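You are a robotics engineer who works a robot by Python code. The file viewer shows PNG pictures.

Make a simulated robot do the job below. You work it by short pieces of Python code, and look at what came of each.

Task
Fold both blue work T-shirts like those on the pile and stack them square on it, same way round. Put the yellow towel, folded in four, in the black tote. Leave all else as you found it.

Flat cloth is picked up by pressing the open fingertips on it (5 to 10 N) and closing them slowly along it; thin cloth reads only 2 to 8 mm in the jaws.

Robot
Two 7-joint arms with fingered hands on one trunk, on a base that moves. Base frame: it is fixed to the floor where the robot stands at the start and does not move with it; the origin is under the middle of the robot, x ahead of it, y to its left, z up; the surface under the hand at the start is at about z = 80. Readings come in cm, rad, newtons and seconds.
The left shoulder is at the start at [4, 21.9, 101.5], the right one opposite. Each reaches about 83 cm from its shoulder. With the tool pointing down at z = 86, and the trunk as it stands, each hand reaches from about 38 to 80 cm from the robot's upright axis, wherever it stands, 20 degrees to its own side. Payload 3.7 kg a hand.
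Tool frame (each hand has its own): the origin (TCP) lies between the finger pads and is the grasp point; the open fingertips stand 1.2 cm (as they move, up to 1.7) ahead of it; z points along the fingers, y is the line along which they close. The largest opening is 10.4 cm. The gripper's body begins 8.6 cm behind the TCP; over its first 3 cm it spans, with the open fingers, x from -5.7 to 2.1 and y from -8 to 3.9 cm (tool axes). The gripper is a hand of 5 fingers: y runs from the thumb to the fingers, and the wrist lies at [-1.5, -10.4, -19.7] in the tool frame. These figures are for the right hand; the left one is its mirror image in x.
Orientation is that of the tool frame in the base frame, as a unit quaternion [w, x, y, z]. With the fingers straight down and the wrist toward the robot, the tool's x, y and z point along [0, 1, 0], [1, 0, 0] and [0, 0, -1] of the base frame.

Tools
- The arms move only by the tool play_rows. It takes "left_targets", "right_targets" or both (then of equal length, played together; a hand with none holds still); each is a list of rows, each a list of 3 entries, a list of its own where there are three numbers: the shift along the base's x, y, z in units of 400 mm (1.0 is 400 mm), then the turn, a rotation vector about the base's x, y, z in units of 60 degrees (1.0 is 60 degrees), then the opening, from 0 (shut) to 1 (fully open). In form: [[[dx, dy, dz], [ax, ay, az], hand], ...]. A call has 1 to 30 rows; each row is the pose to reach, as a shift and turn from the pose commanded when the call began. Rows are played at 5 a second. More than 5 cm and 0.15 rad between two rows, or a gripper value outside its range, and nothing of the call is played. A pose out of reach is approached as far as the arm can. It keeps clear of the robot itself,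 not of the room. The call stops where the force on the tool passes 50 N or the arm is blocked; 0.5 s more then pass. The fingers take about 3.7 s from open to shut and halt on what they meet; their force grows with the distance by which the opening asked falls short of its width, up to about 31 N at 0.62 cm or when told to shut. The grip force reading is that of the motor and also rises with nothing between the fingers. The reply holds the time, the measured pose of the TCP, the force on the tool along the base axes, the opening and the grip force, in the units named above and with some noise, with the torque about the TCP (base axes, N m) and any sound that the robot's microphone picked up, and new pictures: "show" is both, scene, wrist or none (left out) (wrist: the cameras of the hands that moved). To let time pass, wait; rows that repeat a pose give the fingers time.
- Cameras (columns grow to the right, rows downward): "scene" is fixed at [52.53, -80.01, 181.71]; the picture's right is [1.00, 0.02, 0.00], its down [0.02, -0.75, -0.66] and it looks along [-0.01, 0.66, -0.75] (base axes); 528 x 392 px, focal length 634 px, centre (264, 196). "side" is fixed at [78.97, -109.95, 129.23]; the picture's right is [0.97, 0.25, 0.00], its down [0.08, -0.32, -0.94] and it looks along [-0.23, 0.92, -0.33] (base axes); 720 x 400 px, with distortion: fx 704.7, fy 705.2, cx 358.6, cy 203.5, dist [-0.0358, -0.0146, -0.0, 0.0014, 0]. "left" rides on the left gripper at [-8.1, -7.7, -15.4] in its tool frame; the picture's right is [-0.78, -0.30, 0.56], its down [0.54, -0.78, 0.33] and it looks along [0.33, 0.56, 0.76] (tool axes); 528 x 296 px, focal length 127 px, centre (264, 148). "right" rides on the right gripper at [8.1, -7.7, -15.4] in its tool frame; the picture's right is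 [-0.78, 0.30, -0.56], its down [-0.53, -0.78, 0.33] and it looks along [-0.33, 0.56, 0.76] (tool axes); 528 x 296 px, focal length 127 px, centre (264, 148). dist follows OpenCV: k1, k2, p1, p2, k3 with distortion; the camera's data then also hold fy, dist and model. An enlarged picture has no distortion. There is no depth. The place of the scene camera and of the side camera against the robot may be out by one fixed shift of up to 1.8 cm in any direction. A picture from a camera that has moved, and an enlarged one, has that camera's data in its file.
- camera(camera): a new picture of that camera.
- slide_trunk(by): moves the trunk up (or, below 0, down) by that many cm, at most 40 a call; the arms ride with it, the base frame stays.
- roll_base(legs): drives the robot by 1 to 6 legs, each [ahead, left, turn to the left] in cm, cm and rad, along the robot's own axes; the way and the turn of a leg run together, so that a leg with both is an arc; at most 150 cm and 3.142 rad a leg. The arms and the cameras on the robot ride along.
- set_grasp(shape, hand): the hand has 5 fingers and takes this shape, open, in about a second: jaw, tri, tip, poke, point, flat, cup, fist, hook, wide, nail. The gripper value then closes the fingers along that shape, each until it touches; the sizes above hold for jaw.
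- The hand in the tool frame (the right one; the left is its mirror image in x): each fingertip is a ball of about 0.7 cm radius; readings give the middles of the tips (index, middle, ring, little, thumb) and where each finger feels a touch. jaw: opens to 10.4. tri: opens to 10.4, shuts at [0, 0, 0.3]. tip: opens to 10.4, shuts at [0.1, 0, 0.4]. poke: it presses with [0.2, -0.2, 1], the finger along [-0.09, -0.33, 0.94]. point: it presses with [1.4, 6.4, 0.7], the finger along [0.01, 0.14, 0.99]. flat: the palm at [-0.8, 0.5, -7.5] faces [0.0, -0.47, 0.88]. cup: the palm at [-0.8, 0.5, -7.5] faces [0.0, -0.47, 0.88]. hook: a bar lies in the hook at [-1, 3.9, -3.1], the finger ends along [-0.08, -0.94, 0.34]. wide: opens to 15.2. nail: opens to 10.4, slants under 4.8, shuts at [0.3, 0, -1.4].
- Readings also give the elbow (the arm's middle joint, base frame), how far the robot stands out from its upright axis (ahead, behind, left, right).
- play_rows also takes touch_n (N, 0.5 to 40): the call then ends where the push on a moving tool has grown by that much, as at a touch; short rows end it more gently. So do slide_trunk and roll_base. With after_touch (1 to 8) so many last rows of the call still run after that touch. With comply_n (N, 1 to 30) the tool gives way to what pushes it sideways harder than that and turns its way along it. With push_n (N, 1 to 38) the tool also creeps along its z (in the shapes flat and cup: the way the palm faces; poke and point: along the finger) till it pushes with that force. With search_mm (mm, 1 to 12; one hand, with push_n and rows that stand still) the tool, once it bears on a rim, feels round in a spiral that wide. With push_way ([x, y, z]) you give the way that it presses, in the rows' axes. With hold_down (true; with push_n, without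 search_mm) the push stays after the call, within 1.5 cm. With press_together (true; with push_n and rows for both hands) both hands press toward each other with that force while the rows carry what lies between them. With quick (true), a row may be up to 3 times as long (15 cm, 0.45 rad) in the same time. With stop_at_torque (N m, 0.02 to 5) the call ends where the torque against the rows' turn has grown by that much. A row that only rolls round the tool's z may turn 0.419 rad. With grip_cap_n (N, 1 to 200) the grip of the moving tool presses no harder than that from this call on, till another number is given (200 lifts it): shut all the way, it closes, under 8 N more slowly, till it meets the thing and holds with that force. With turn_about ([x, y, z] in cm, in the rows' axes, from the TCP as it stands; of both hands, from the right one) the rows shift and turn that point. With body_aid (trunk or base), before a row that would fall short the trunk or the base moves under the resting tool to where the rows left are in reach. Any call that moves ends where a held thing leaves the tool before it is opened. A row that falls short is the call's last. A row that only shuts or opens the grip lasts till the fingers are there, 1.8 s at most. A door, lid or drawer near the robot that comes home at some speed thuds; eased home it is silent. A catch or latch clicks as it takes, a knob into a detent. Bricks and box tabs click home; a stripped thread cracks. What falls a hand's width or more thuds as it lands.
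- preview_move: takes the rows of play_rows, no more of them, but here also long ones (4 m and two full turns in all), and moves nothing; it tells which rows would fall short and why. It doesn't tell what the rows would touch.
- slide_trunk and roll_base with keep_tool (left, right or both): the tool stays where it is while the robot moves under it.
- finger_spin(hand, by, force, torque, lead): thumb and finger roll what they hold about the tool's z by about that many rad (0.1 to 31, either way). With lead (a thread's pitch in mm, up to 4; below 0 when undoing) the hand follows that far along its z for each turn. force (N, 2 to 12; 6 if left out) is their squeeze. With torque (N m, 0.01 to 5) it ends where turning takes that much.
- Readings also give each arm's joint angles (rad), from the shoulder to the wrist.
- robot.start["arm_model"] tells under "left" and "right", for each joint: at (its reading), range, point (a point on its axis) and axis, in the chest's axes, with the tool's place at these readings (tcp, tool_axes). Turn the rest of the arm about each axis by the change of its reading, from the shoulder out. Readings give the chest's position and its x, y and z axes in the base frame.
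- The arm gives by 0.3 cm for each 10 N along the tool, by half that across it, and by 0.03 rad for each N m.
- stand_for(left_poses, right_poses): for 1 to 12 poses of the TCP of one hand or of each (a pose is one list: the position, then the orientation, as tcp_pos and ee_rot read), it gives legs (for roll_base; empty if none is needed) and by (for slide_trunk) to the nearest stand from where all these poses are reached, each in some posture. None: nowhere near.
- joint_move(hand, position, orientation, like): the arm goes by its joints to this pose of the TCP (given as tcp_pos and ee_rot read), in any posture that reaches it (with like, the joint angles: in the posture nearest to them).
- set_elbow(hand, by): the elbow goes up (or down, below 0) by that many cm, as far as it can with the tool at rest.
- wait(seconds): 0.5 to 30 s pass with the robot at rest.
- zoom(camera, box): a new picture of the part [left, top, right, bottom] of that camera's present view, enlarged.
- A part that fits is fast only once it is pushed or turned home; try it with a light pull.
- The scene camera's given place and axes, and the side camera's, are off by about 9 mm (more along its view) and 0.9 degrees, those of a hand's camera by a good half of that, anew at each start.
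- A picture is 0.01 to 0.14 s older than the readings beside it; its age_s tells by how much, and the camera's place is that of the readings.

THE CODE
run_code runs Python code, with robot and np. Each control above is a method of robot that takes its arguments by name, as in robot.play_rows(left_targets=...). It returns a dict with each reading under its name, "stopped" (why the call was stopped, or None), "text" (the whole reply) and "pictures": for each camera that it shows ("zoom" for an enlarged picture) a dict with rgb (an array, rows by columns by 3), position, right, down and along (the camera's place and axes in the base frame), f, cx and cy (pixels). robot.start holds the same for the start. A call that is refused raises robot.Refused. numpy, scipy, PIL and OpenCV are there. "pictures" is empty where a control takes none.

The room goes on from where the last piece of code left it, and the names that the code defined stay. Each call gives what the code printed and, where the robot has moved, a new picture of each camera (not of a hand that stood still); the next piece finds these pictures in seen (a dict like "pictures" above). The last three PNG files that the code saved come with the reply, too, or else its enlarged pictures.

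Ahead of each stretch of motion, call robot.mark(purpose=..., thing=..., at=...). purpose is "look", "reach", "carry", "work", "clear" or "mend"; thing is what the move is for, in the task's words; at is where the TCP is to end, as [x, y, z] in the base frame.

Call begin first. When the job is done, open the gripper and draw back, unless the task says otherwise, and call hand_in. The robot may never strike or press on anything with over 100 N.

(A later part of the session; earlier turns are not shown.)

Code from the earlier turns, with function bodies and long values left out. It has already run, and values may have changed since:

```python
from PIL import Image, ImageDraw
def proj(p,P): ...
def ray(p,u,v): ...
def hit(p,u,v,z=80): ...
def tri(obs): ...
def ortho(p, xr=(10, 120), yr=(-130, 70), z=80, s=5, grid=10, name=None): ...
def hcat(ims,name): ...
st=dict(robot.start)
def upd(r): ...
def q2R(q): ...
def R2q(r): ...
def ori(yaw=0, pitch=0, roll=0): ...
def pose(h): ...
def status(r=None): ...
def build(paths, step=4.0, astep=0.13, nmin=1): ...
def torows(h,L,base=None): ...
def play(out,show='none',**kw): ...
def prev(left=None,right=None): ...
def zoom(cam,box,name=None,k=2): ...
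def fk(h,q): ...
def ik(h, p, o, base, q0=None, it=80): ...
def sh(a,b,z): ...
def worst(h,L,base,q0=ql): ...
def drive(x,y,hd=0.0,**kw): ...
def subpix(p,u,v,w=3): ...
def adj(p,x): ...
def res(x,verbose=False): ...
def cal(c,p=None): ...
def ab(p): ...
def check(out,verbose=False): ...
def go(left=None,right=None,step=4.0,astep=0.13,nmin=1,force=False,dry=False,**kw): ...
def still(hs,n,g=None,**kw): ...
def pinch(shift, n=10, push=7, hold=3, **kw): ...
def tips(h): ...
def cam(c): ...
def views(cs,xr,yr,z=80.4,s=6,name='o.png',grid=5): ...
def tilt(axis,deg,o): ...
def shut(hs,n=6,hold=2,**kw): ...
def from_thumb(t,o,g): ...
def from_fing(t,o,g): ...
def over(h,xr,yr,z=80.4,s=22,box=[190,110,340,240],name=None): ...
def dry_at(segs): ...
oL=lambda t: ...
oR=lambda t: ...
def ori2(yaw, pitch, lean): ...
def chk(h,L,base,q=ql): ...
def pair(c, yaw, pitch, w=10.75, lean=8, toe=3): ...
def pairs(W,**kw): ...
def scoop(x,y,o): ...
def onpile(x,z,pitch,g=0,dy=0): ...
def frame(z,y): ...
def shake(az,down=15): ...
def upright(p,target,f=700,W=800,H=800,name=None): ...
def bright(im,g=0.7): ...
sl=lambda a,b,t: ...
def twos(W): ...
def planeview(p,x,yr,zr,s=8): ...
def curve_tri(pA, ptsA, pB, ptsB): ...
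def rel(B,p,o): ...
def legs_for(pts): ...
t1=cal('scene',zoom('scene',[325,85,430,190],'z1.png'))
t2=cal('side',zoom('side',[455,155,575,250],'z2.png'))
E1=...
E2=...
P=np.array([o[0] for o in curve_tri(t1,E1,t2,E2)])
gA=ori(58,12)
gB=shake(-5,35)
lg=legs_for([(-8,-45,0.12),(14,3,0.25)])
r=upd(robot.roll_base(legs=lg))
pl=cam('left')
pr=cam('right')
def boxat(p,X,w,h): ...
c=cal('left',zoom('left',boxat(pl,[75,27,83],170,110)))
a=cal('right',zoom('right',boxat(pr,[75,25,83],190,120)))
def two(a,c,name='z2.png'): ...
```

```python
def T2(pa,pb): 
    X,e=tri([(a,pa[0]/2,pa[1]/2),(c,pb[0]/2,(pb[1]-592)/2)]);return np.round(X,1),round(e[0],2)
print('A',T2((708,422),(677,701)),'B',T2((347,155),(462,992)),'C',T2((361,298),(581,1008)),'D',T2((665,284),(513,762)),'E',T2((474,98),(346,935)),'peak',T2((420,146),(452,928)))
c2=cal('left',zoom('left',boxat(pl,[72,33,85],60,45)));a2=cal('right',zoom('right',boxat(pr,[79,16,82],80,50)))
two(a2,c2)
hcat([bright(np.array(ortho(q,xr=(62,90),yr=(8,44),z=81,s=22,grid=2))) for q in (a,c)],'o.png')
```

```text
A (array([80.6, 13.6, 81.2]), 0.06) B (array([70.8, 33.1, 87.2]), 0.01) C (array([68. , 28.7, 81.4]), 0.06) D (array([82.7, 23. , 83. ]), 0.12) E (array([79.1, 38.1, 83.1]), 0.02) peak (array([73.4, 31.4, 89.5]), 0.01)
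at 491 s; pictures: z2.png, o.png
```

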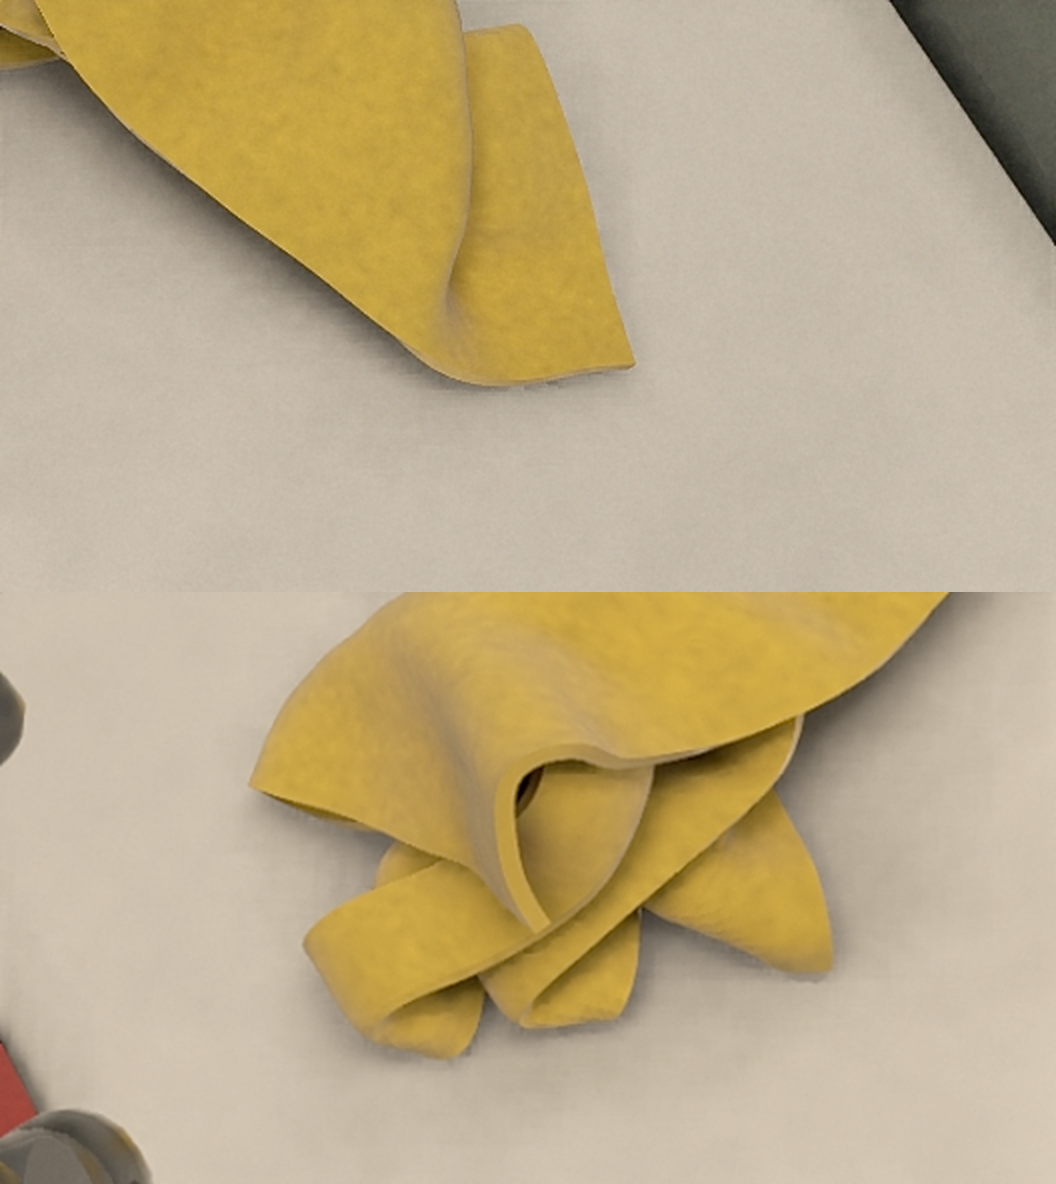

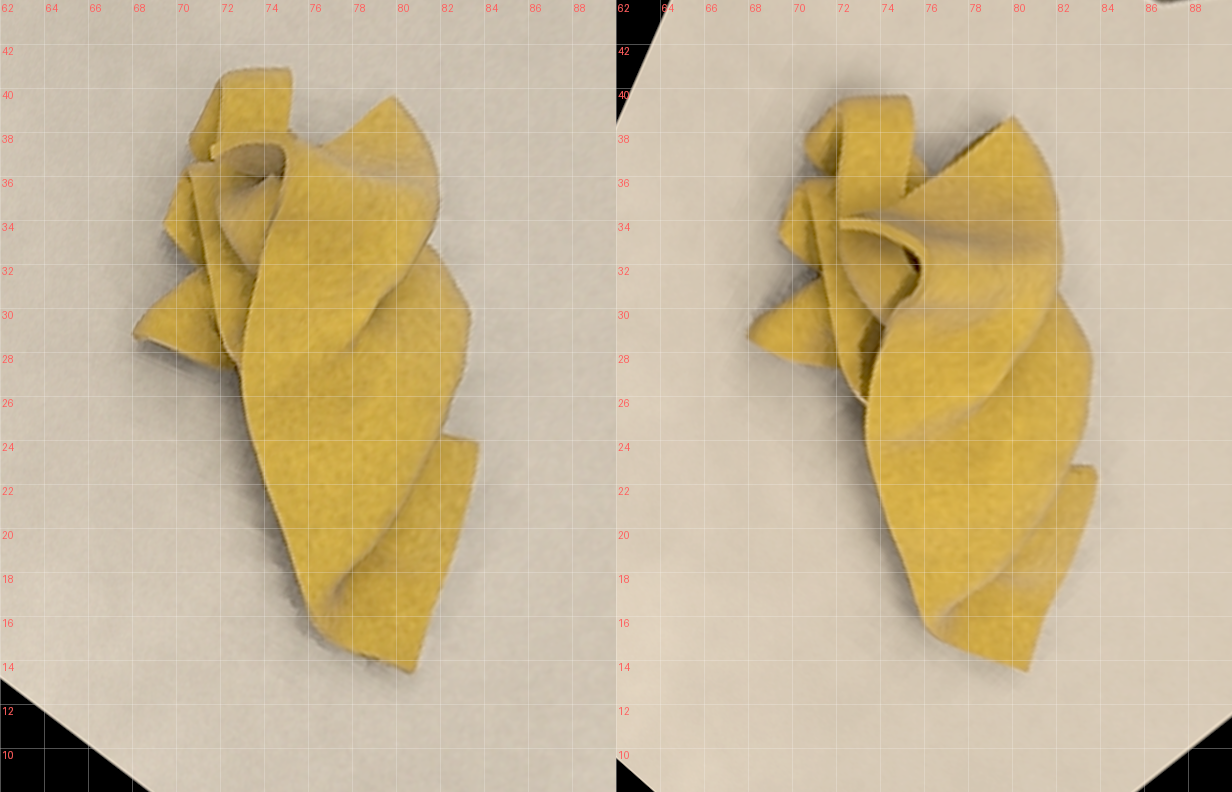

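```python
gA=ori(70,4);gB=shake(0,45)
pB=np.array([72.6,32.95,87.1]);zB=gB.apply([0,0,1])
pA=from_thumb([79.0,14.8,82.6],gA,0.32);print(pA)
L=[([65,34.5,101],sl(ori(-3,-5),gB,0.55),0.3),(pB-9*zB,gB,0.22),(pB-4.5*zB,gB,0.22)]
Rr=[([77.5,11,98],ori(50,0),0.34),(pA+[0,0,6],gA,0.32),(pA+[0,0,2],gA,0.32)]
print(go(L+[(pB,gB,0.2)],Rr+[(pA-[0,0,1.3],gA,0.3)],dry=True))
r=go(L,Rr,step=3.2,astep=0.13);status(r)
pl=cam('left');pr=cam('right')
c=cal('left',zoom('left',boxat(pl,pB,150,100)));a=cal('right',zoom('right',boxat(pr,[79.5,17,81],150,100)))
two(a,c)
over('right',(72,88),(8,24),z=80.7,s=40,name='o.png')
t2=cal('side',zoom('side',[440,130,590,260],'z3.png'))
```

```text
[79.81646798 17.04322734 83.06766134]
every row is in reach
True
left [69.5 33.1 90.2] yaw/roll/pitch [ 90. -45.  -0.] F [-0.2, 0.2, 1.0] gap 2.38 gf 0.0 elb [35.01, 44.59, 106.9]
right [79.9 17.2 85.1] yaw/roll/pitch [70. -0.  4.] F [0.4, -0.1, -0.1] gap 3.5 gf 0.0 elb [53.51, -10.91, 110.91]
base [14.19, 3.31, 0.246] trunk [-43.3, 3.9] t 495.5
at 496 s; pictures: scene, right, left, side, z2.png, o.png, z3.png
```

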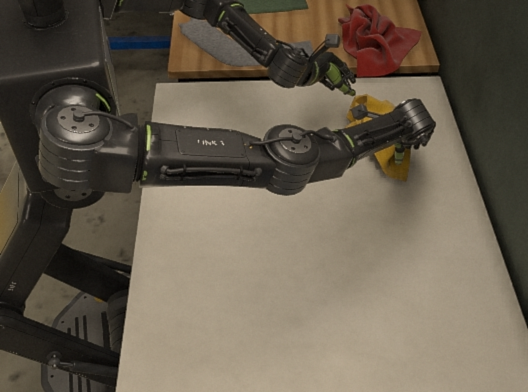

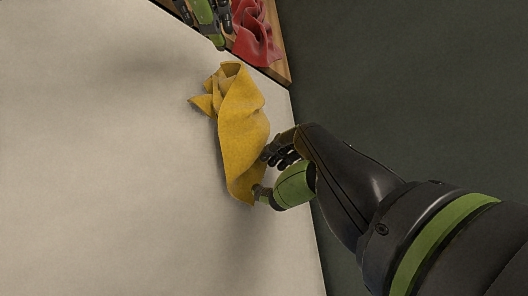

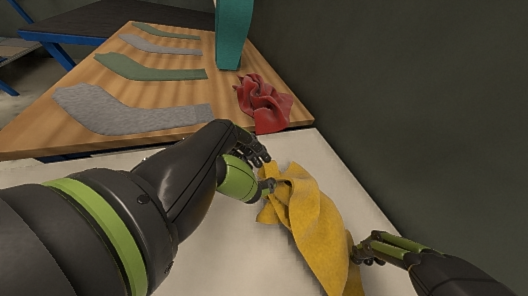

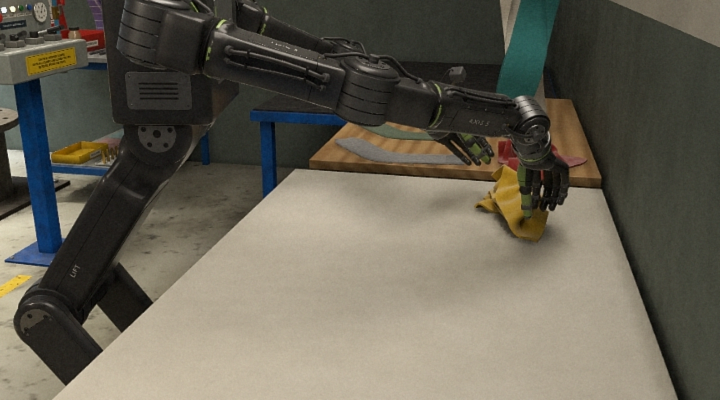

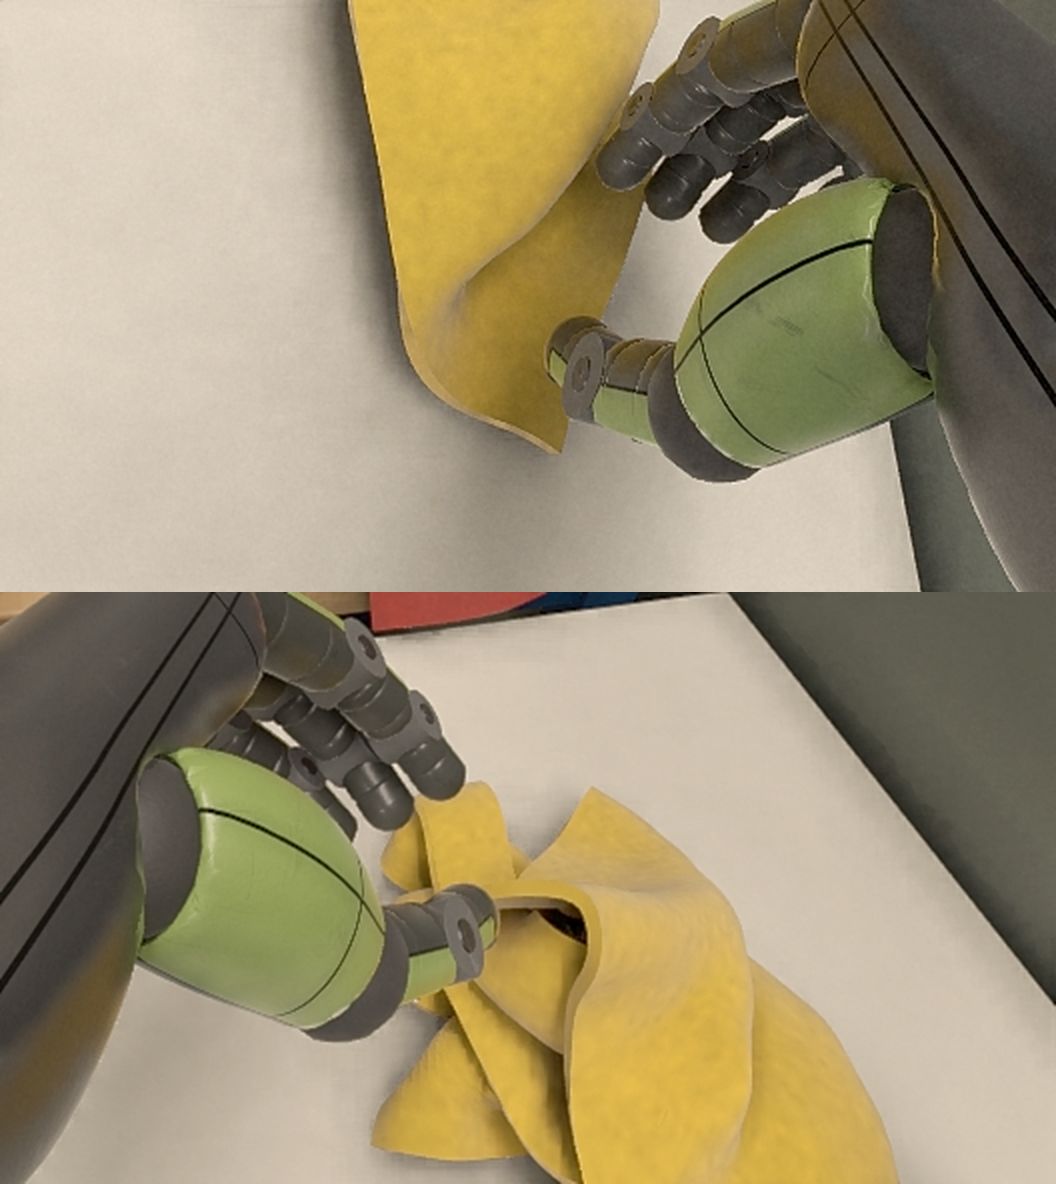

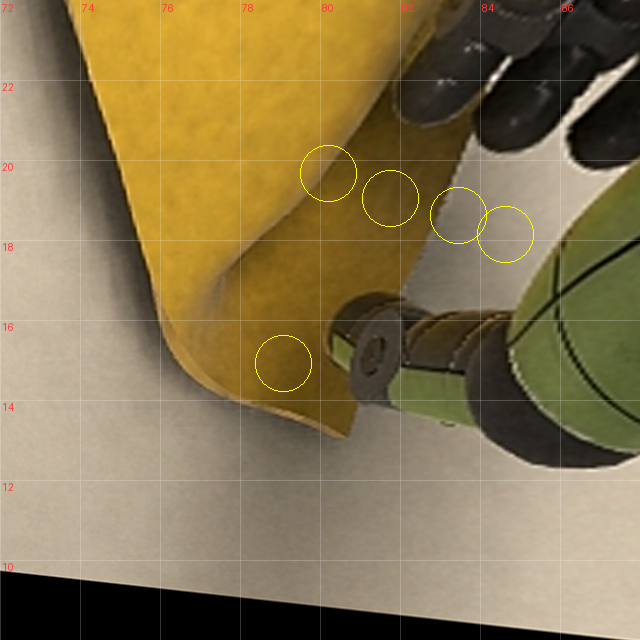

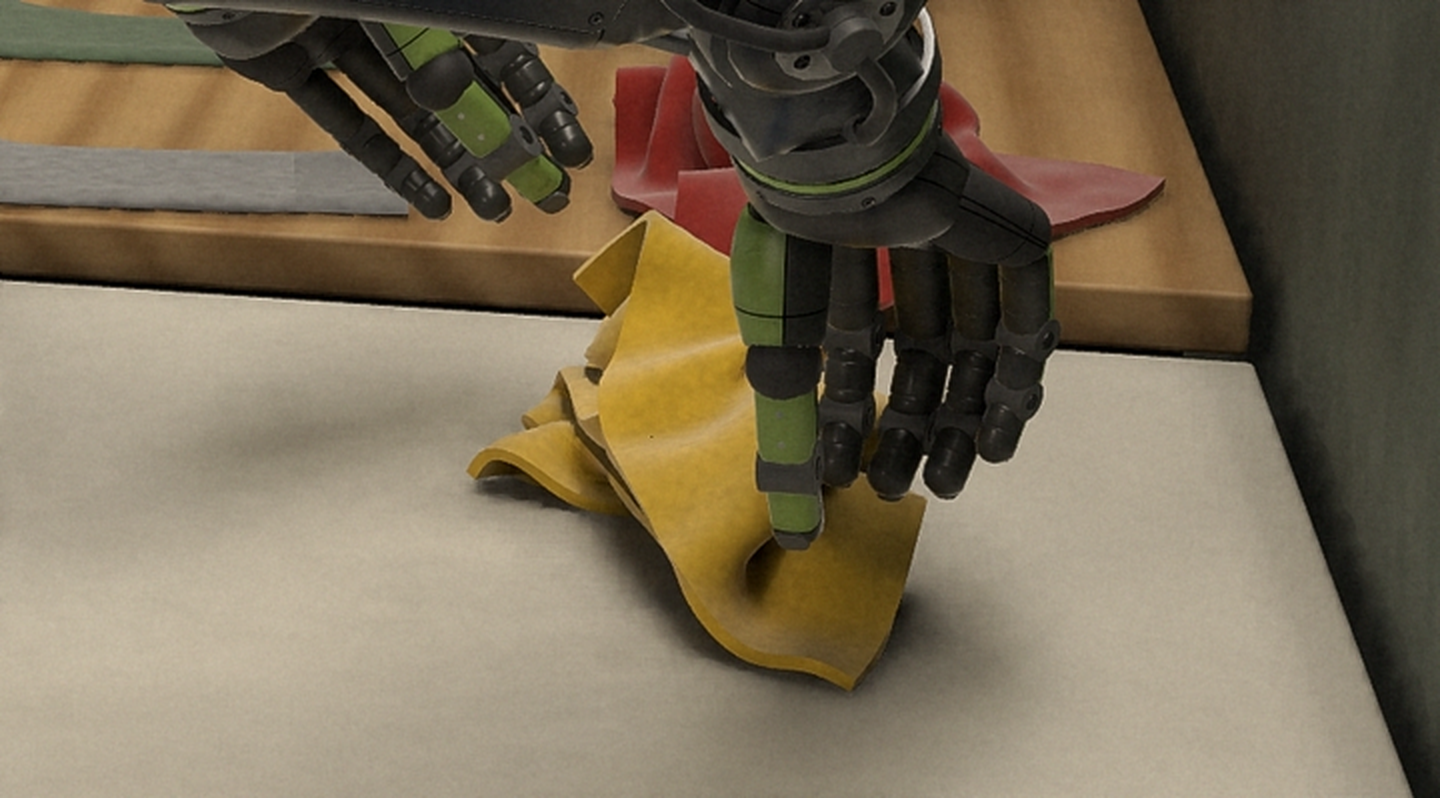

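```python
pA2=np.array([80.1,16.55,82.3])
r=go([(pB+[0,0,0.1],gB,0.22)],[(pA2,gA,0.32)],step=1.2);status(r)
r=shut(['left'],n=4,hold=3,grip_cap_n=10);status(r);print(st['left_fingertips'])
r=still(['right'],6,push_n=6);status(r)
r=pinch({'right':1.3},n=8,hold=4,push=5,grip_cap_n=11);status(r);print(st['right_fingertips'])
pl=cam('left');pr=cam('right')
c=cal('left',zoom('left',boxat(pl,pB,150,100)));a=cal('right',zoom('right',boxat(pr,pose('right')[0],150,100)))
two(a,c)
t2=cal('side',zoom('side',[440,130,590,260],'z3.png'))
```

```text
left [72.6 33.  87.2] yaw/roll/pitch [ 90. -45.   0.] F [-0.1, 0.5, 1.3] gap 2.38 gf 0.0 elb [35.69, 41.9, 104.78]
right [80.1 16.5 82.4] yaw/roll/pitch [70.  0.  4.] F [0.5, -0.1, 1.7] gap 3.5 gf 0.1 elb [52.6, -9.21, 109.5]
base [14.19, 3.31, 0.246] trunk [-43.3, 3.9] t 496.8
left [72.6 33.  87.2] yaw/roll/pitch [ 90. -45.   0.] F [-0.2, 0.5, 1.3] gap 0.98 gf 9.9 elb [35.69, 41.9, 104.78]
right [80.1 16.5 82.4] yaw/roll/pitch [70.  0.  4.] F [0.4, -0.1, 1.6] gap 3.5 gf 0.0 elb [52.6, -9.21, 109.5]
base [14.19, 3.31, 0.246] trunk [-43.3, 3.9] t 499.7
[[-0.55, 1.02, 0.34], [1.16, 0.98, 0.28], [2.79, 0.79, -0.03], [4.28, 0.82, -1.17], [-0.05, -0.44, 0.1]]
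left [72.5 33.  87.2] yaw/roll/pitch [ 90. -45.   0.] F [-0.2, 0.5, 1.3] gap 0.98 gf 9.7 elb [35.69, 41.9, 104.78]
right [80.1 16.6 81.8] yaw/roll/pitch [70.  0.  4.] F [0.5, -0.3, 4.5] gap 3.46 gf 0.1 elb [52.22, -8.01, 109.4]
base [14.19, 3.31, 0.246] trunk [-43.3, 3.9] t 501.2
STOPPED: stopped in row 4 (right hand): the held thing left the tool; the commanded pose is now the measured one
left [72.5 33.  87.2] yaw/roll/pitch [ 90. -45.   0.] F [-0.1, 0.2, 1.2] gap 0.98 gf 9.9 elb [35.69, 41.9, 104.78]
right [80.2 16.9 81.8] yaw/roll/pitch [70.  0.  4.] F [1.1, 0.7, 2.9] gap 2.1 gf 10.9 elb [51.7, -6.01, 109.82]
base [14.19, 3.31, 0.246] trunk [-43.4, 3.8] t 502.4
[[0.61, 1.59, 0.3], [-1.16, 1.66, 0.25], [-2.85, 1.46, 0.1], [-4.22, 1.68, -1.18], [0.12, -1.05, 0.13]]
at 503 s; pictures: scene, right, left, side, z2.png, z3.png
```

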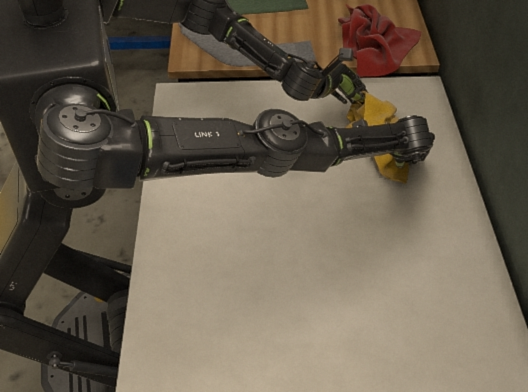

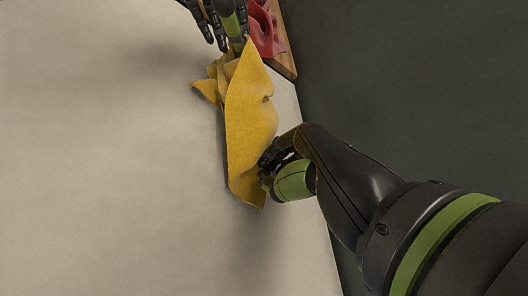

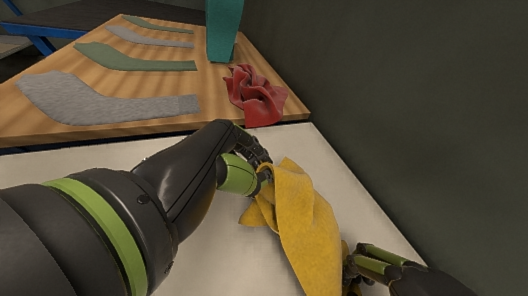

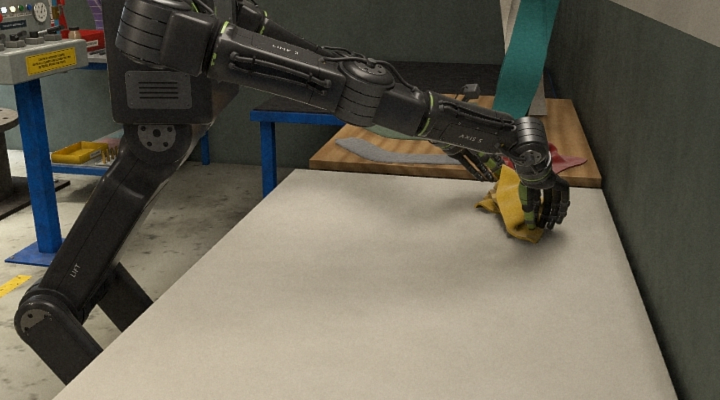

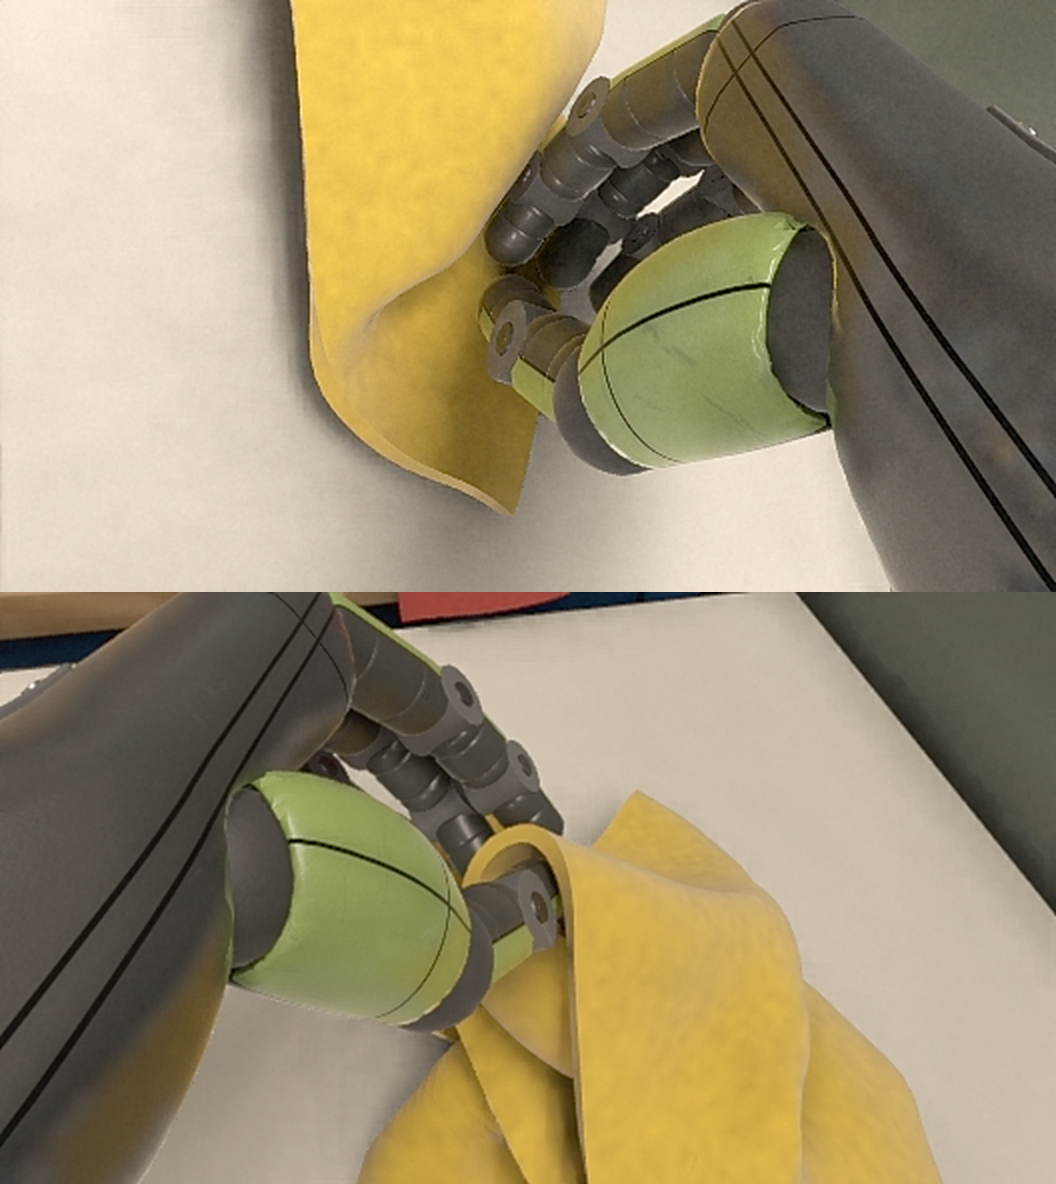

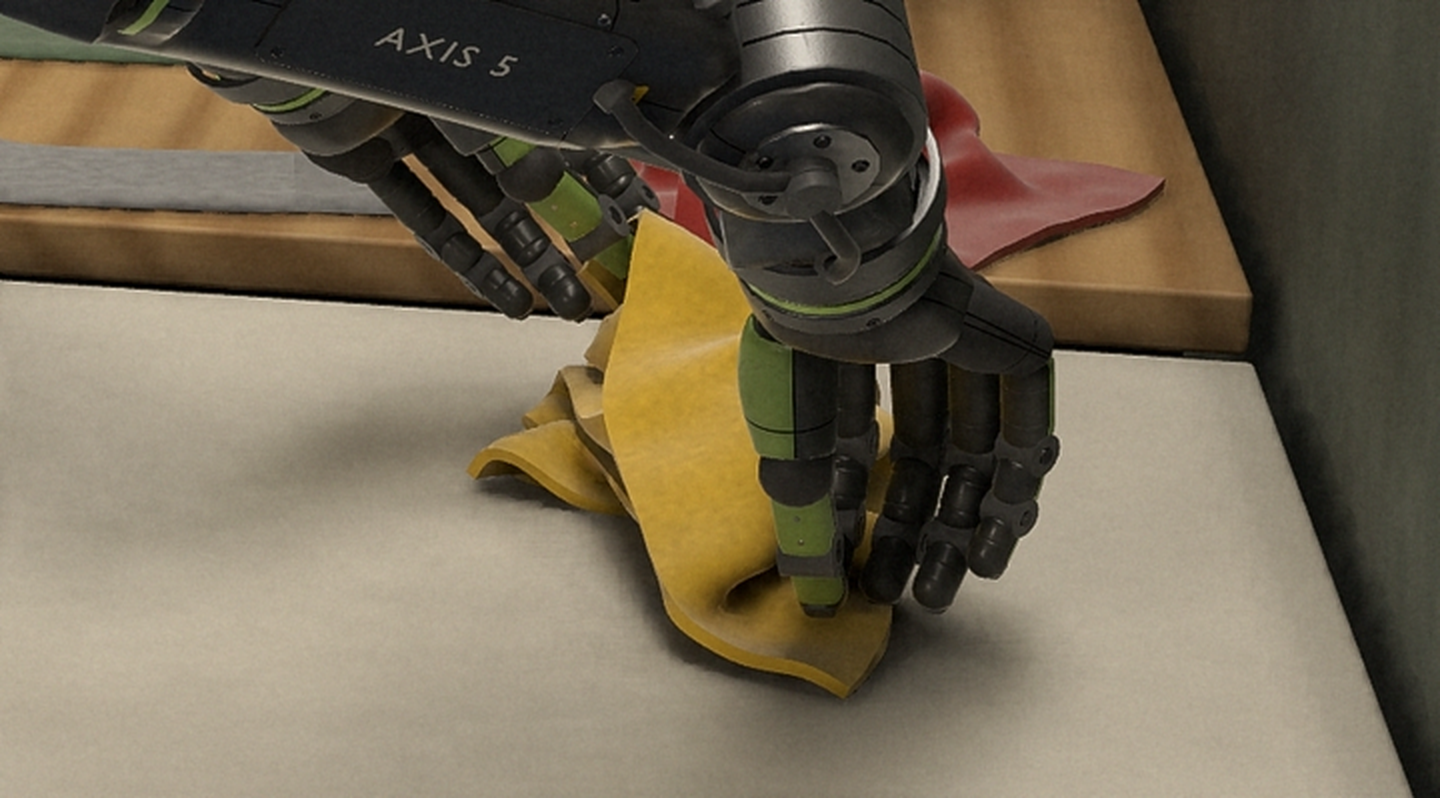

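```python
print(tips('right'))
rE=[(514,512),(470,488),(420,465),(370,440),(335,405),(318,365),(314,300),(308,200)]
sE=[(849,688),(800,665),(750,650),(705,630),(678,605),(660,565),(640,520),(610,440)]
for o in curve_tri(a,rE,t2,sE):print(o)
print(tri([(a,514/2,512/2),(t2,849/2,688/2)]))
```

```text
[[80.17390058 18.66016855 81.61524594]
 [81.86062592 18.11872991 81.66109171]
 [83.3781656  17.34416722 81.78649494]
 [84.71403378 16.98935488 83.07228823]
 [79.73262808 16.00635877 81.58100828]]
(array([80.4, 12.4, 80.6]), 0.0)
(array([79.1, 12.9, 80.9]), 0.0)
(array([77.8, 13.3, 81.1]), 0.0)
(array([76.4, 13.7, 81.4]), 0.0)
(array([74.8, 13.9, 83.4]), 0.0)
(array([73.1, 13.8, 87.1]), 0.05)
(array([73.1, 14.7, 86.8]), 0.04)
(array([73. , 16.2, 86.3]), 0.03)
(array([80.66053708, 12.42090805, 80.43064118]), [0.08378886027689969, 0.08378886027688748])
at 503 s; pictures: none, as the robot has not moved
```

```python
robot.mark(purpose='mend',thing='yellow towel, corner',at=[78.2,15.3,81.8])
g=ori(72,24)
Rr=[([80.0,16.6,84.2],ori(70,8),0.26),(from_thumb([77.2,11.0,83.2],g,0.3),g,0.3),(from_thumb([77.1,11.3,81.0],g,0.3),g,0.3),(from_thumb([77.9,14.0,80.95],g,0.28),g,0.28)]
r=go(None,Rr,step=1.5,astep=0.1,nmin=2);status(r);print(tips('right')[4])
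pr=cam('right');a=cal('right',zoom('right',boxat(pr,pose('right')[0],150,100)))
bright(a['rgb']).resize((1056,592),Image.LANCZOS).save('z2.png')
t2=cal('side',zoom('side',[470,170,590,260],'z3.png'))
```

```text
left [72.6 32.9 87.2] yaw/roll/pitch [ 90. -45.   0.] F [0.0, 0.3, 1.4] gap 0.98 gf 9.8 elb [35.69, 41.9, 104.78]
right [78.3 15.7 82. ] yaw/roll/pitch [72. -0. 24.] F [0.5, -0.6, 0.5] gap 2.97 gf 0.0 elb [50.79, -17.98, 103.51]
base [14.19, 3.31, 0.246] trunk [-43.4, 3.8] t 504.9
[77.73749856 13.88150418 80.87292527]
at 505 s; pictures: scene, right, side, z2.png, z3.png
```

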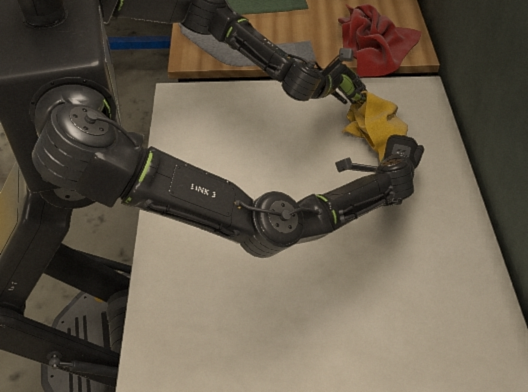

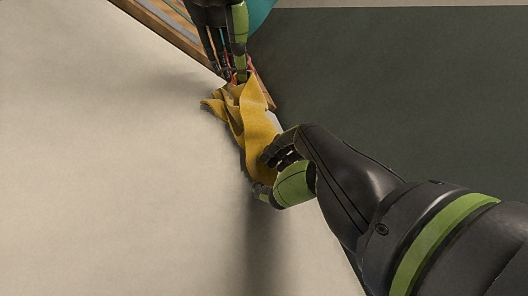

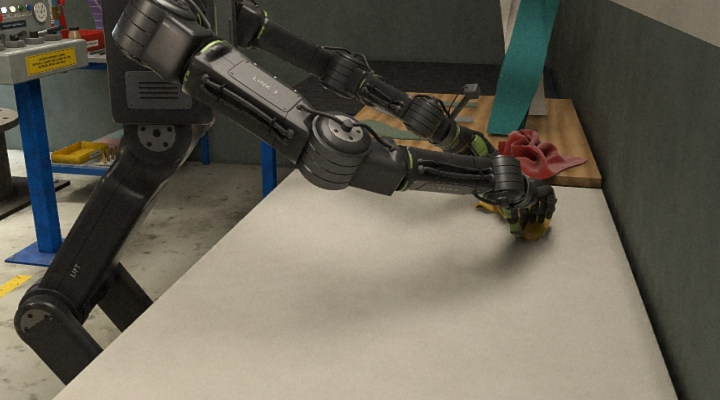

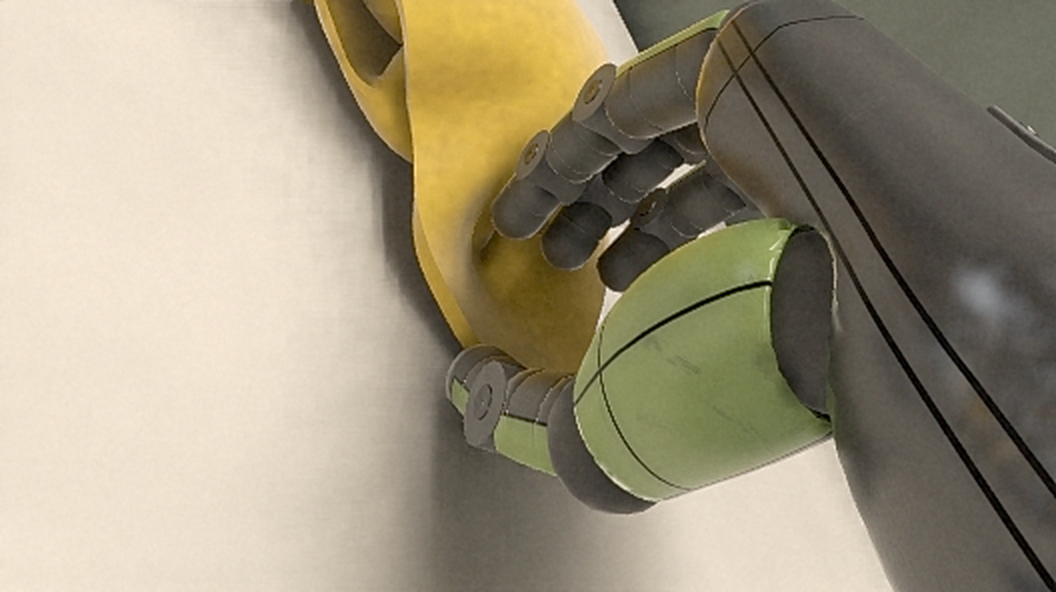

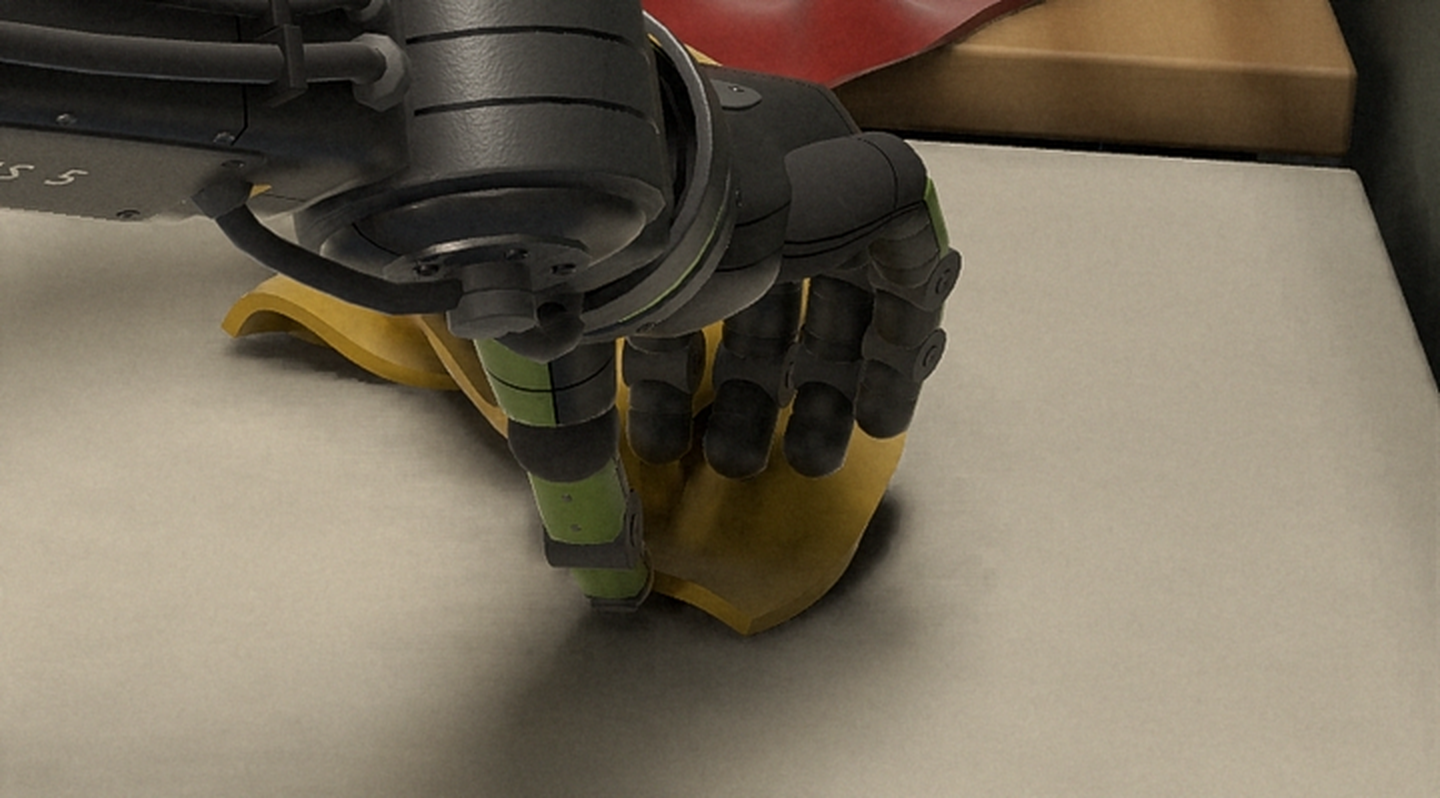

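```python
g=ori(72,8)
r=go(None,[(from_thumb([77.8,14.0,81.0],g,0.28),g,0.28)],step=1,astep=0.08);status(r);print(tips('right'))
r=still(['right'],4,push_n=4);status(r);print(tips('right'),{k:v for k,v in r.items() if 'touch' in k})
pr=cam('right');a=cal('right',zoom('right',boxat(pr,pose('right')[0],150,100)))
bright(a['rgb']).resize((1056,592),Image.LANCZOS).save('z2.png')
t2=cal('side',zoom('side',[470,170,590,260],'z3.png'))
```

```text
left [72.6 33.  87.2] yaw/roll/pitch [ 90. -45.   0.] F [0.0, 0.2, 1.1] gap 0.98 gf 10.2 elb [35.69, 41.9, 104.78]
right [78.5 16.1 81.7] yaw/roll/pitch [72.  0.  8.] F [0.5, -0.3, 1.6] gap 2.97 gf 0.0 elb [52.8, -13.58, 107.9]
base [14.19, 3.31, 0.246] trunk [-43.4, 3.8] t 506.1
[[78.57478255 18.32386066 81.64016186]
 [80.28761447 17.77078132 81.61351517]
 [81.8765376  17.31699217 81.9790267 ]
 [83.28985243 16.86173252 83.24618093]
 [77.88742614 14.04322082 81.0775219 ]]
left [72.6 32.9 87.2] yaw/roll/pitch [ 90. -45.   0.] F [0.0, 0.2, 1.2] gap 0.98 gf 9.7 elb [35.69, 41.9, 104.78]
right [78.5 16.1 81.6] yaw/roll/pitch [72.  0.  8.] F [0.9, -0.9, 2.8] gap 3.04 gf 0.0 elb [52.8, -13.61, 107.8]
base [14.19, 3.31, 0.246] trunk [-43.4, 3.8] t 507.2
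[[78.66819565 18.49441481 81.50115837]
 [80.22833775 17.82623017 81.46529897]
 [81.86353015 17.32270203 81.86916187]
 [83.27461546 16.86797498 83.13898924]
 [77.88268601 14.04304528 80.95262947]] {}
at 507 s; pictures: scene, right, side, z2.png, z3.png
```

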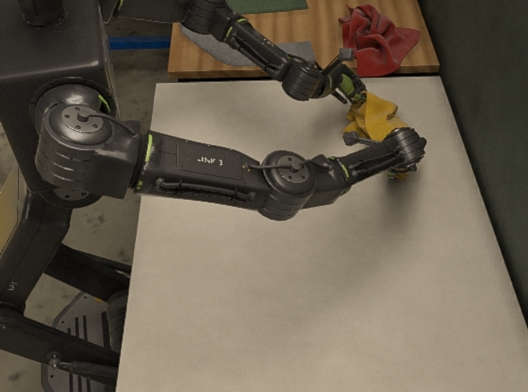

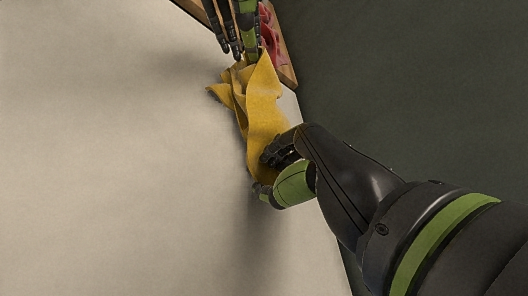

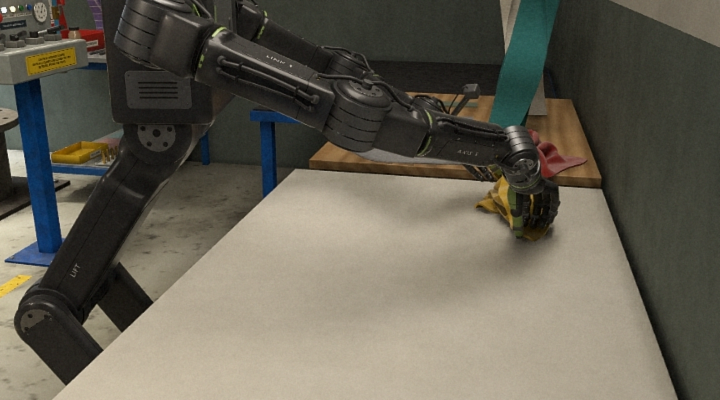

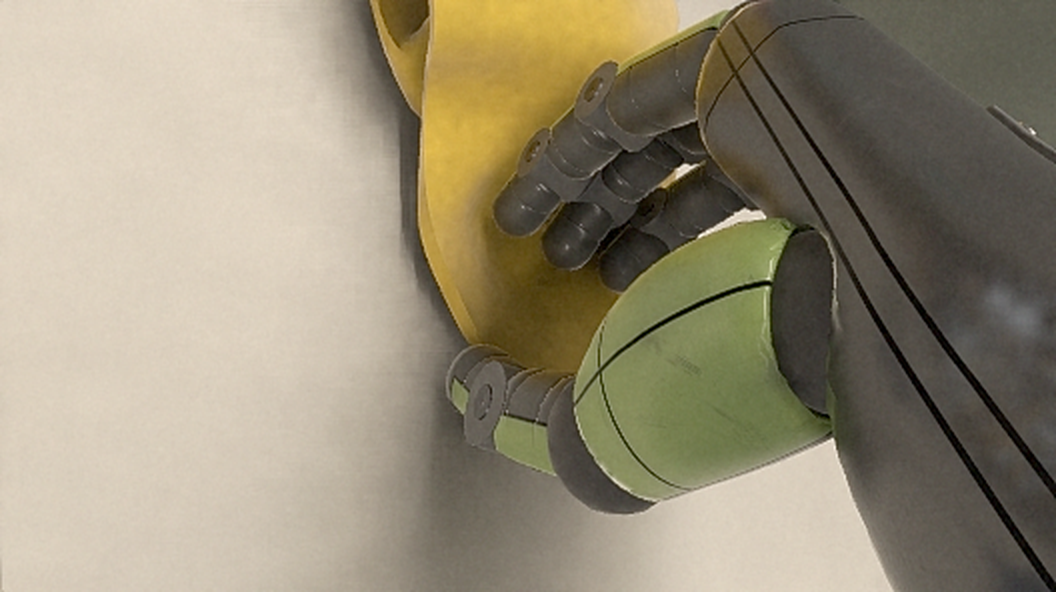

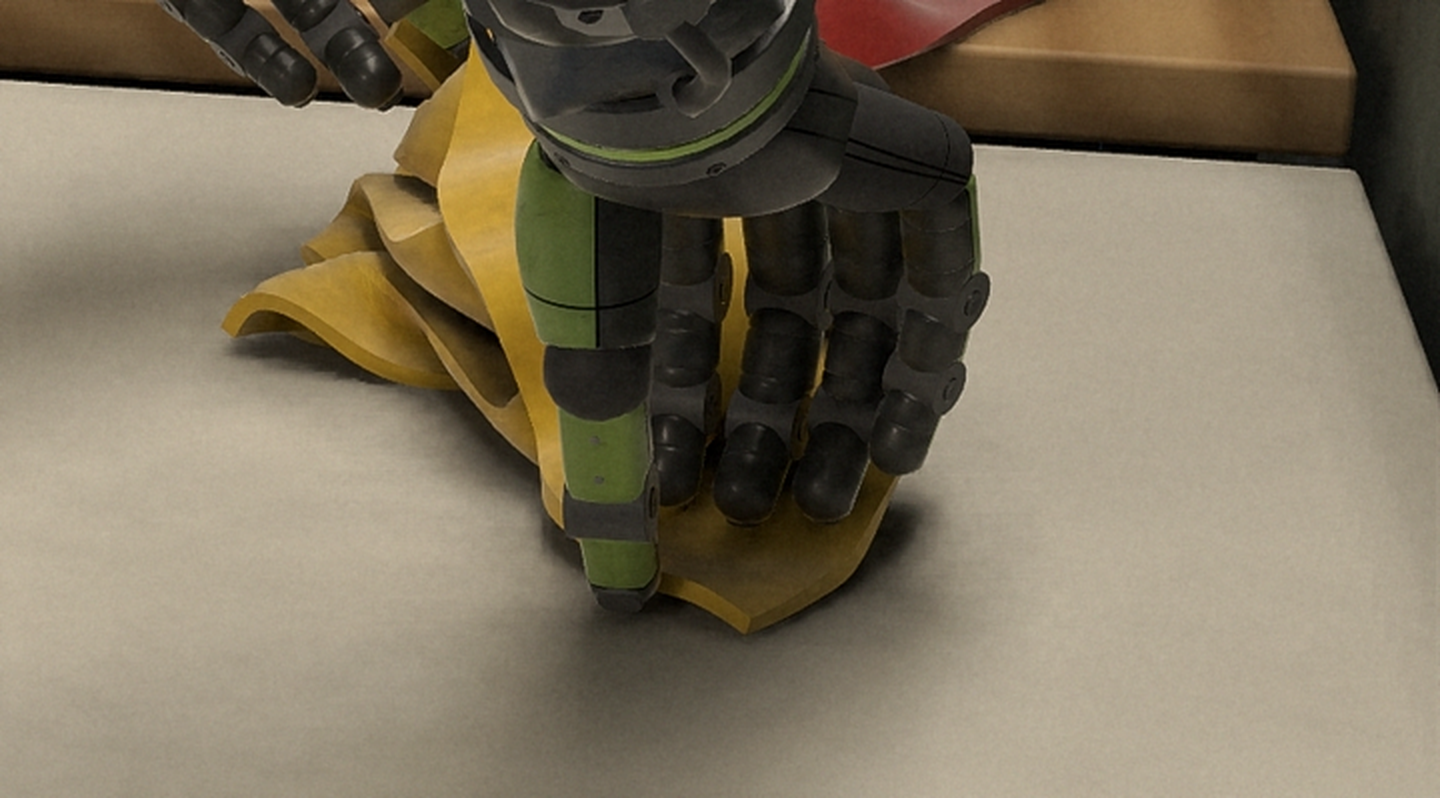

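```python
f0=pose('right')[0]+pose('right')[1].apply([0,0.75+5.2*0.28,0.4]);print(f0)
rows=[]
for k,(g_,pt) in enumerate([(0.25,9),(0.22,10),(0.19,11),(0.16,12),(0.13,13),(0.1,14),(0.07,15),(0.04,15),(0,15),(0,15),(0,15),(0,15),(0,15)]):
    o=ori(72,pt);rows.append((from_fing(f0,o,max(g_,0.08)),o,g_))
r=play({'right':rows},push_n=4,grip_cap_n=11);status(r);print(st['right_fingertips'])
pr=cam('right');a=cal('right',zoom('right',boxat(pr,pose('right')[0],150,100)))
bright(a['rgb']).resize((1056,592),Image.LANCZOS).save('z2.png')
t2=cal('side',zoom('side',[470,170,590,260],'z3.png'))
```

```text
[79.20758939 18.21224759 81.48528246]
left [72.6 32.9 87.2] yaw/roll/pitch [ 90. -45.   0.] F [0.0, 0.3, 1.1] gap 0.98 gf 9.9 elb [35.69, 41.9, 104.78]
right [78.9 17.2 81.2] yaw/roll/pitch [72. -0. 15.] F [0.3, -1.3, 3.7] gap 0.94 gf 11.1 elb [52.09, -13.69, 106.1]
base [14.19, 3.31, 0.246] trunk [-43.4, 3.8] t 510.5
[[0.49, 0.8, 0.26], [-1.06, 0.93, 0.26], [-2.8, 0.69, 0.01], [-4.24, 0.81, -1.16], [0.06, -0.29, -0.12]]
at 511 s; pictures: scene, right, side, z2.png, z3.png
```

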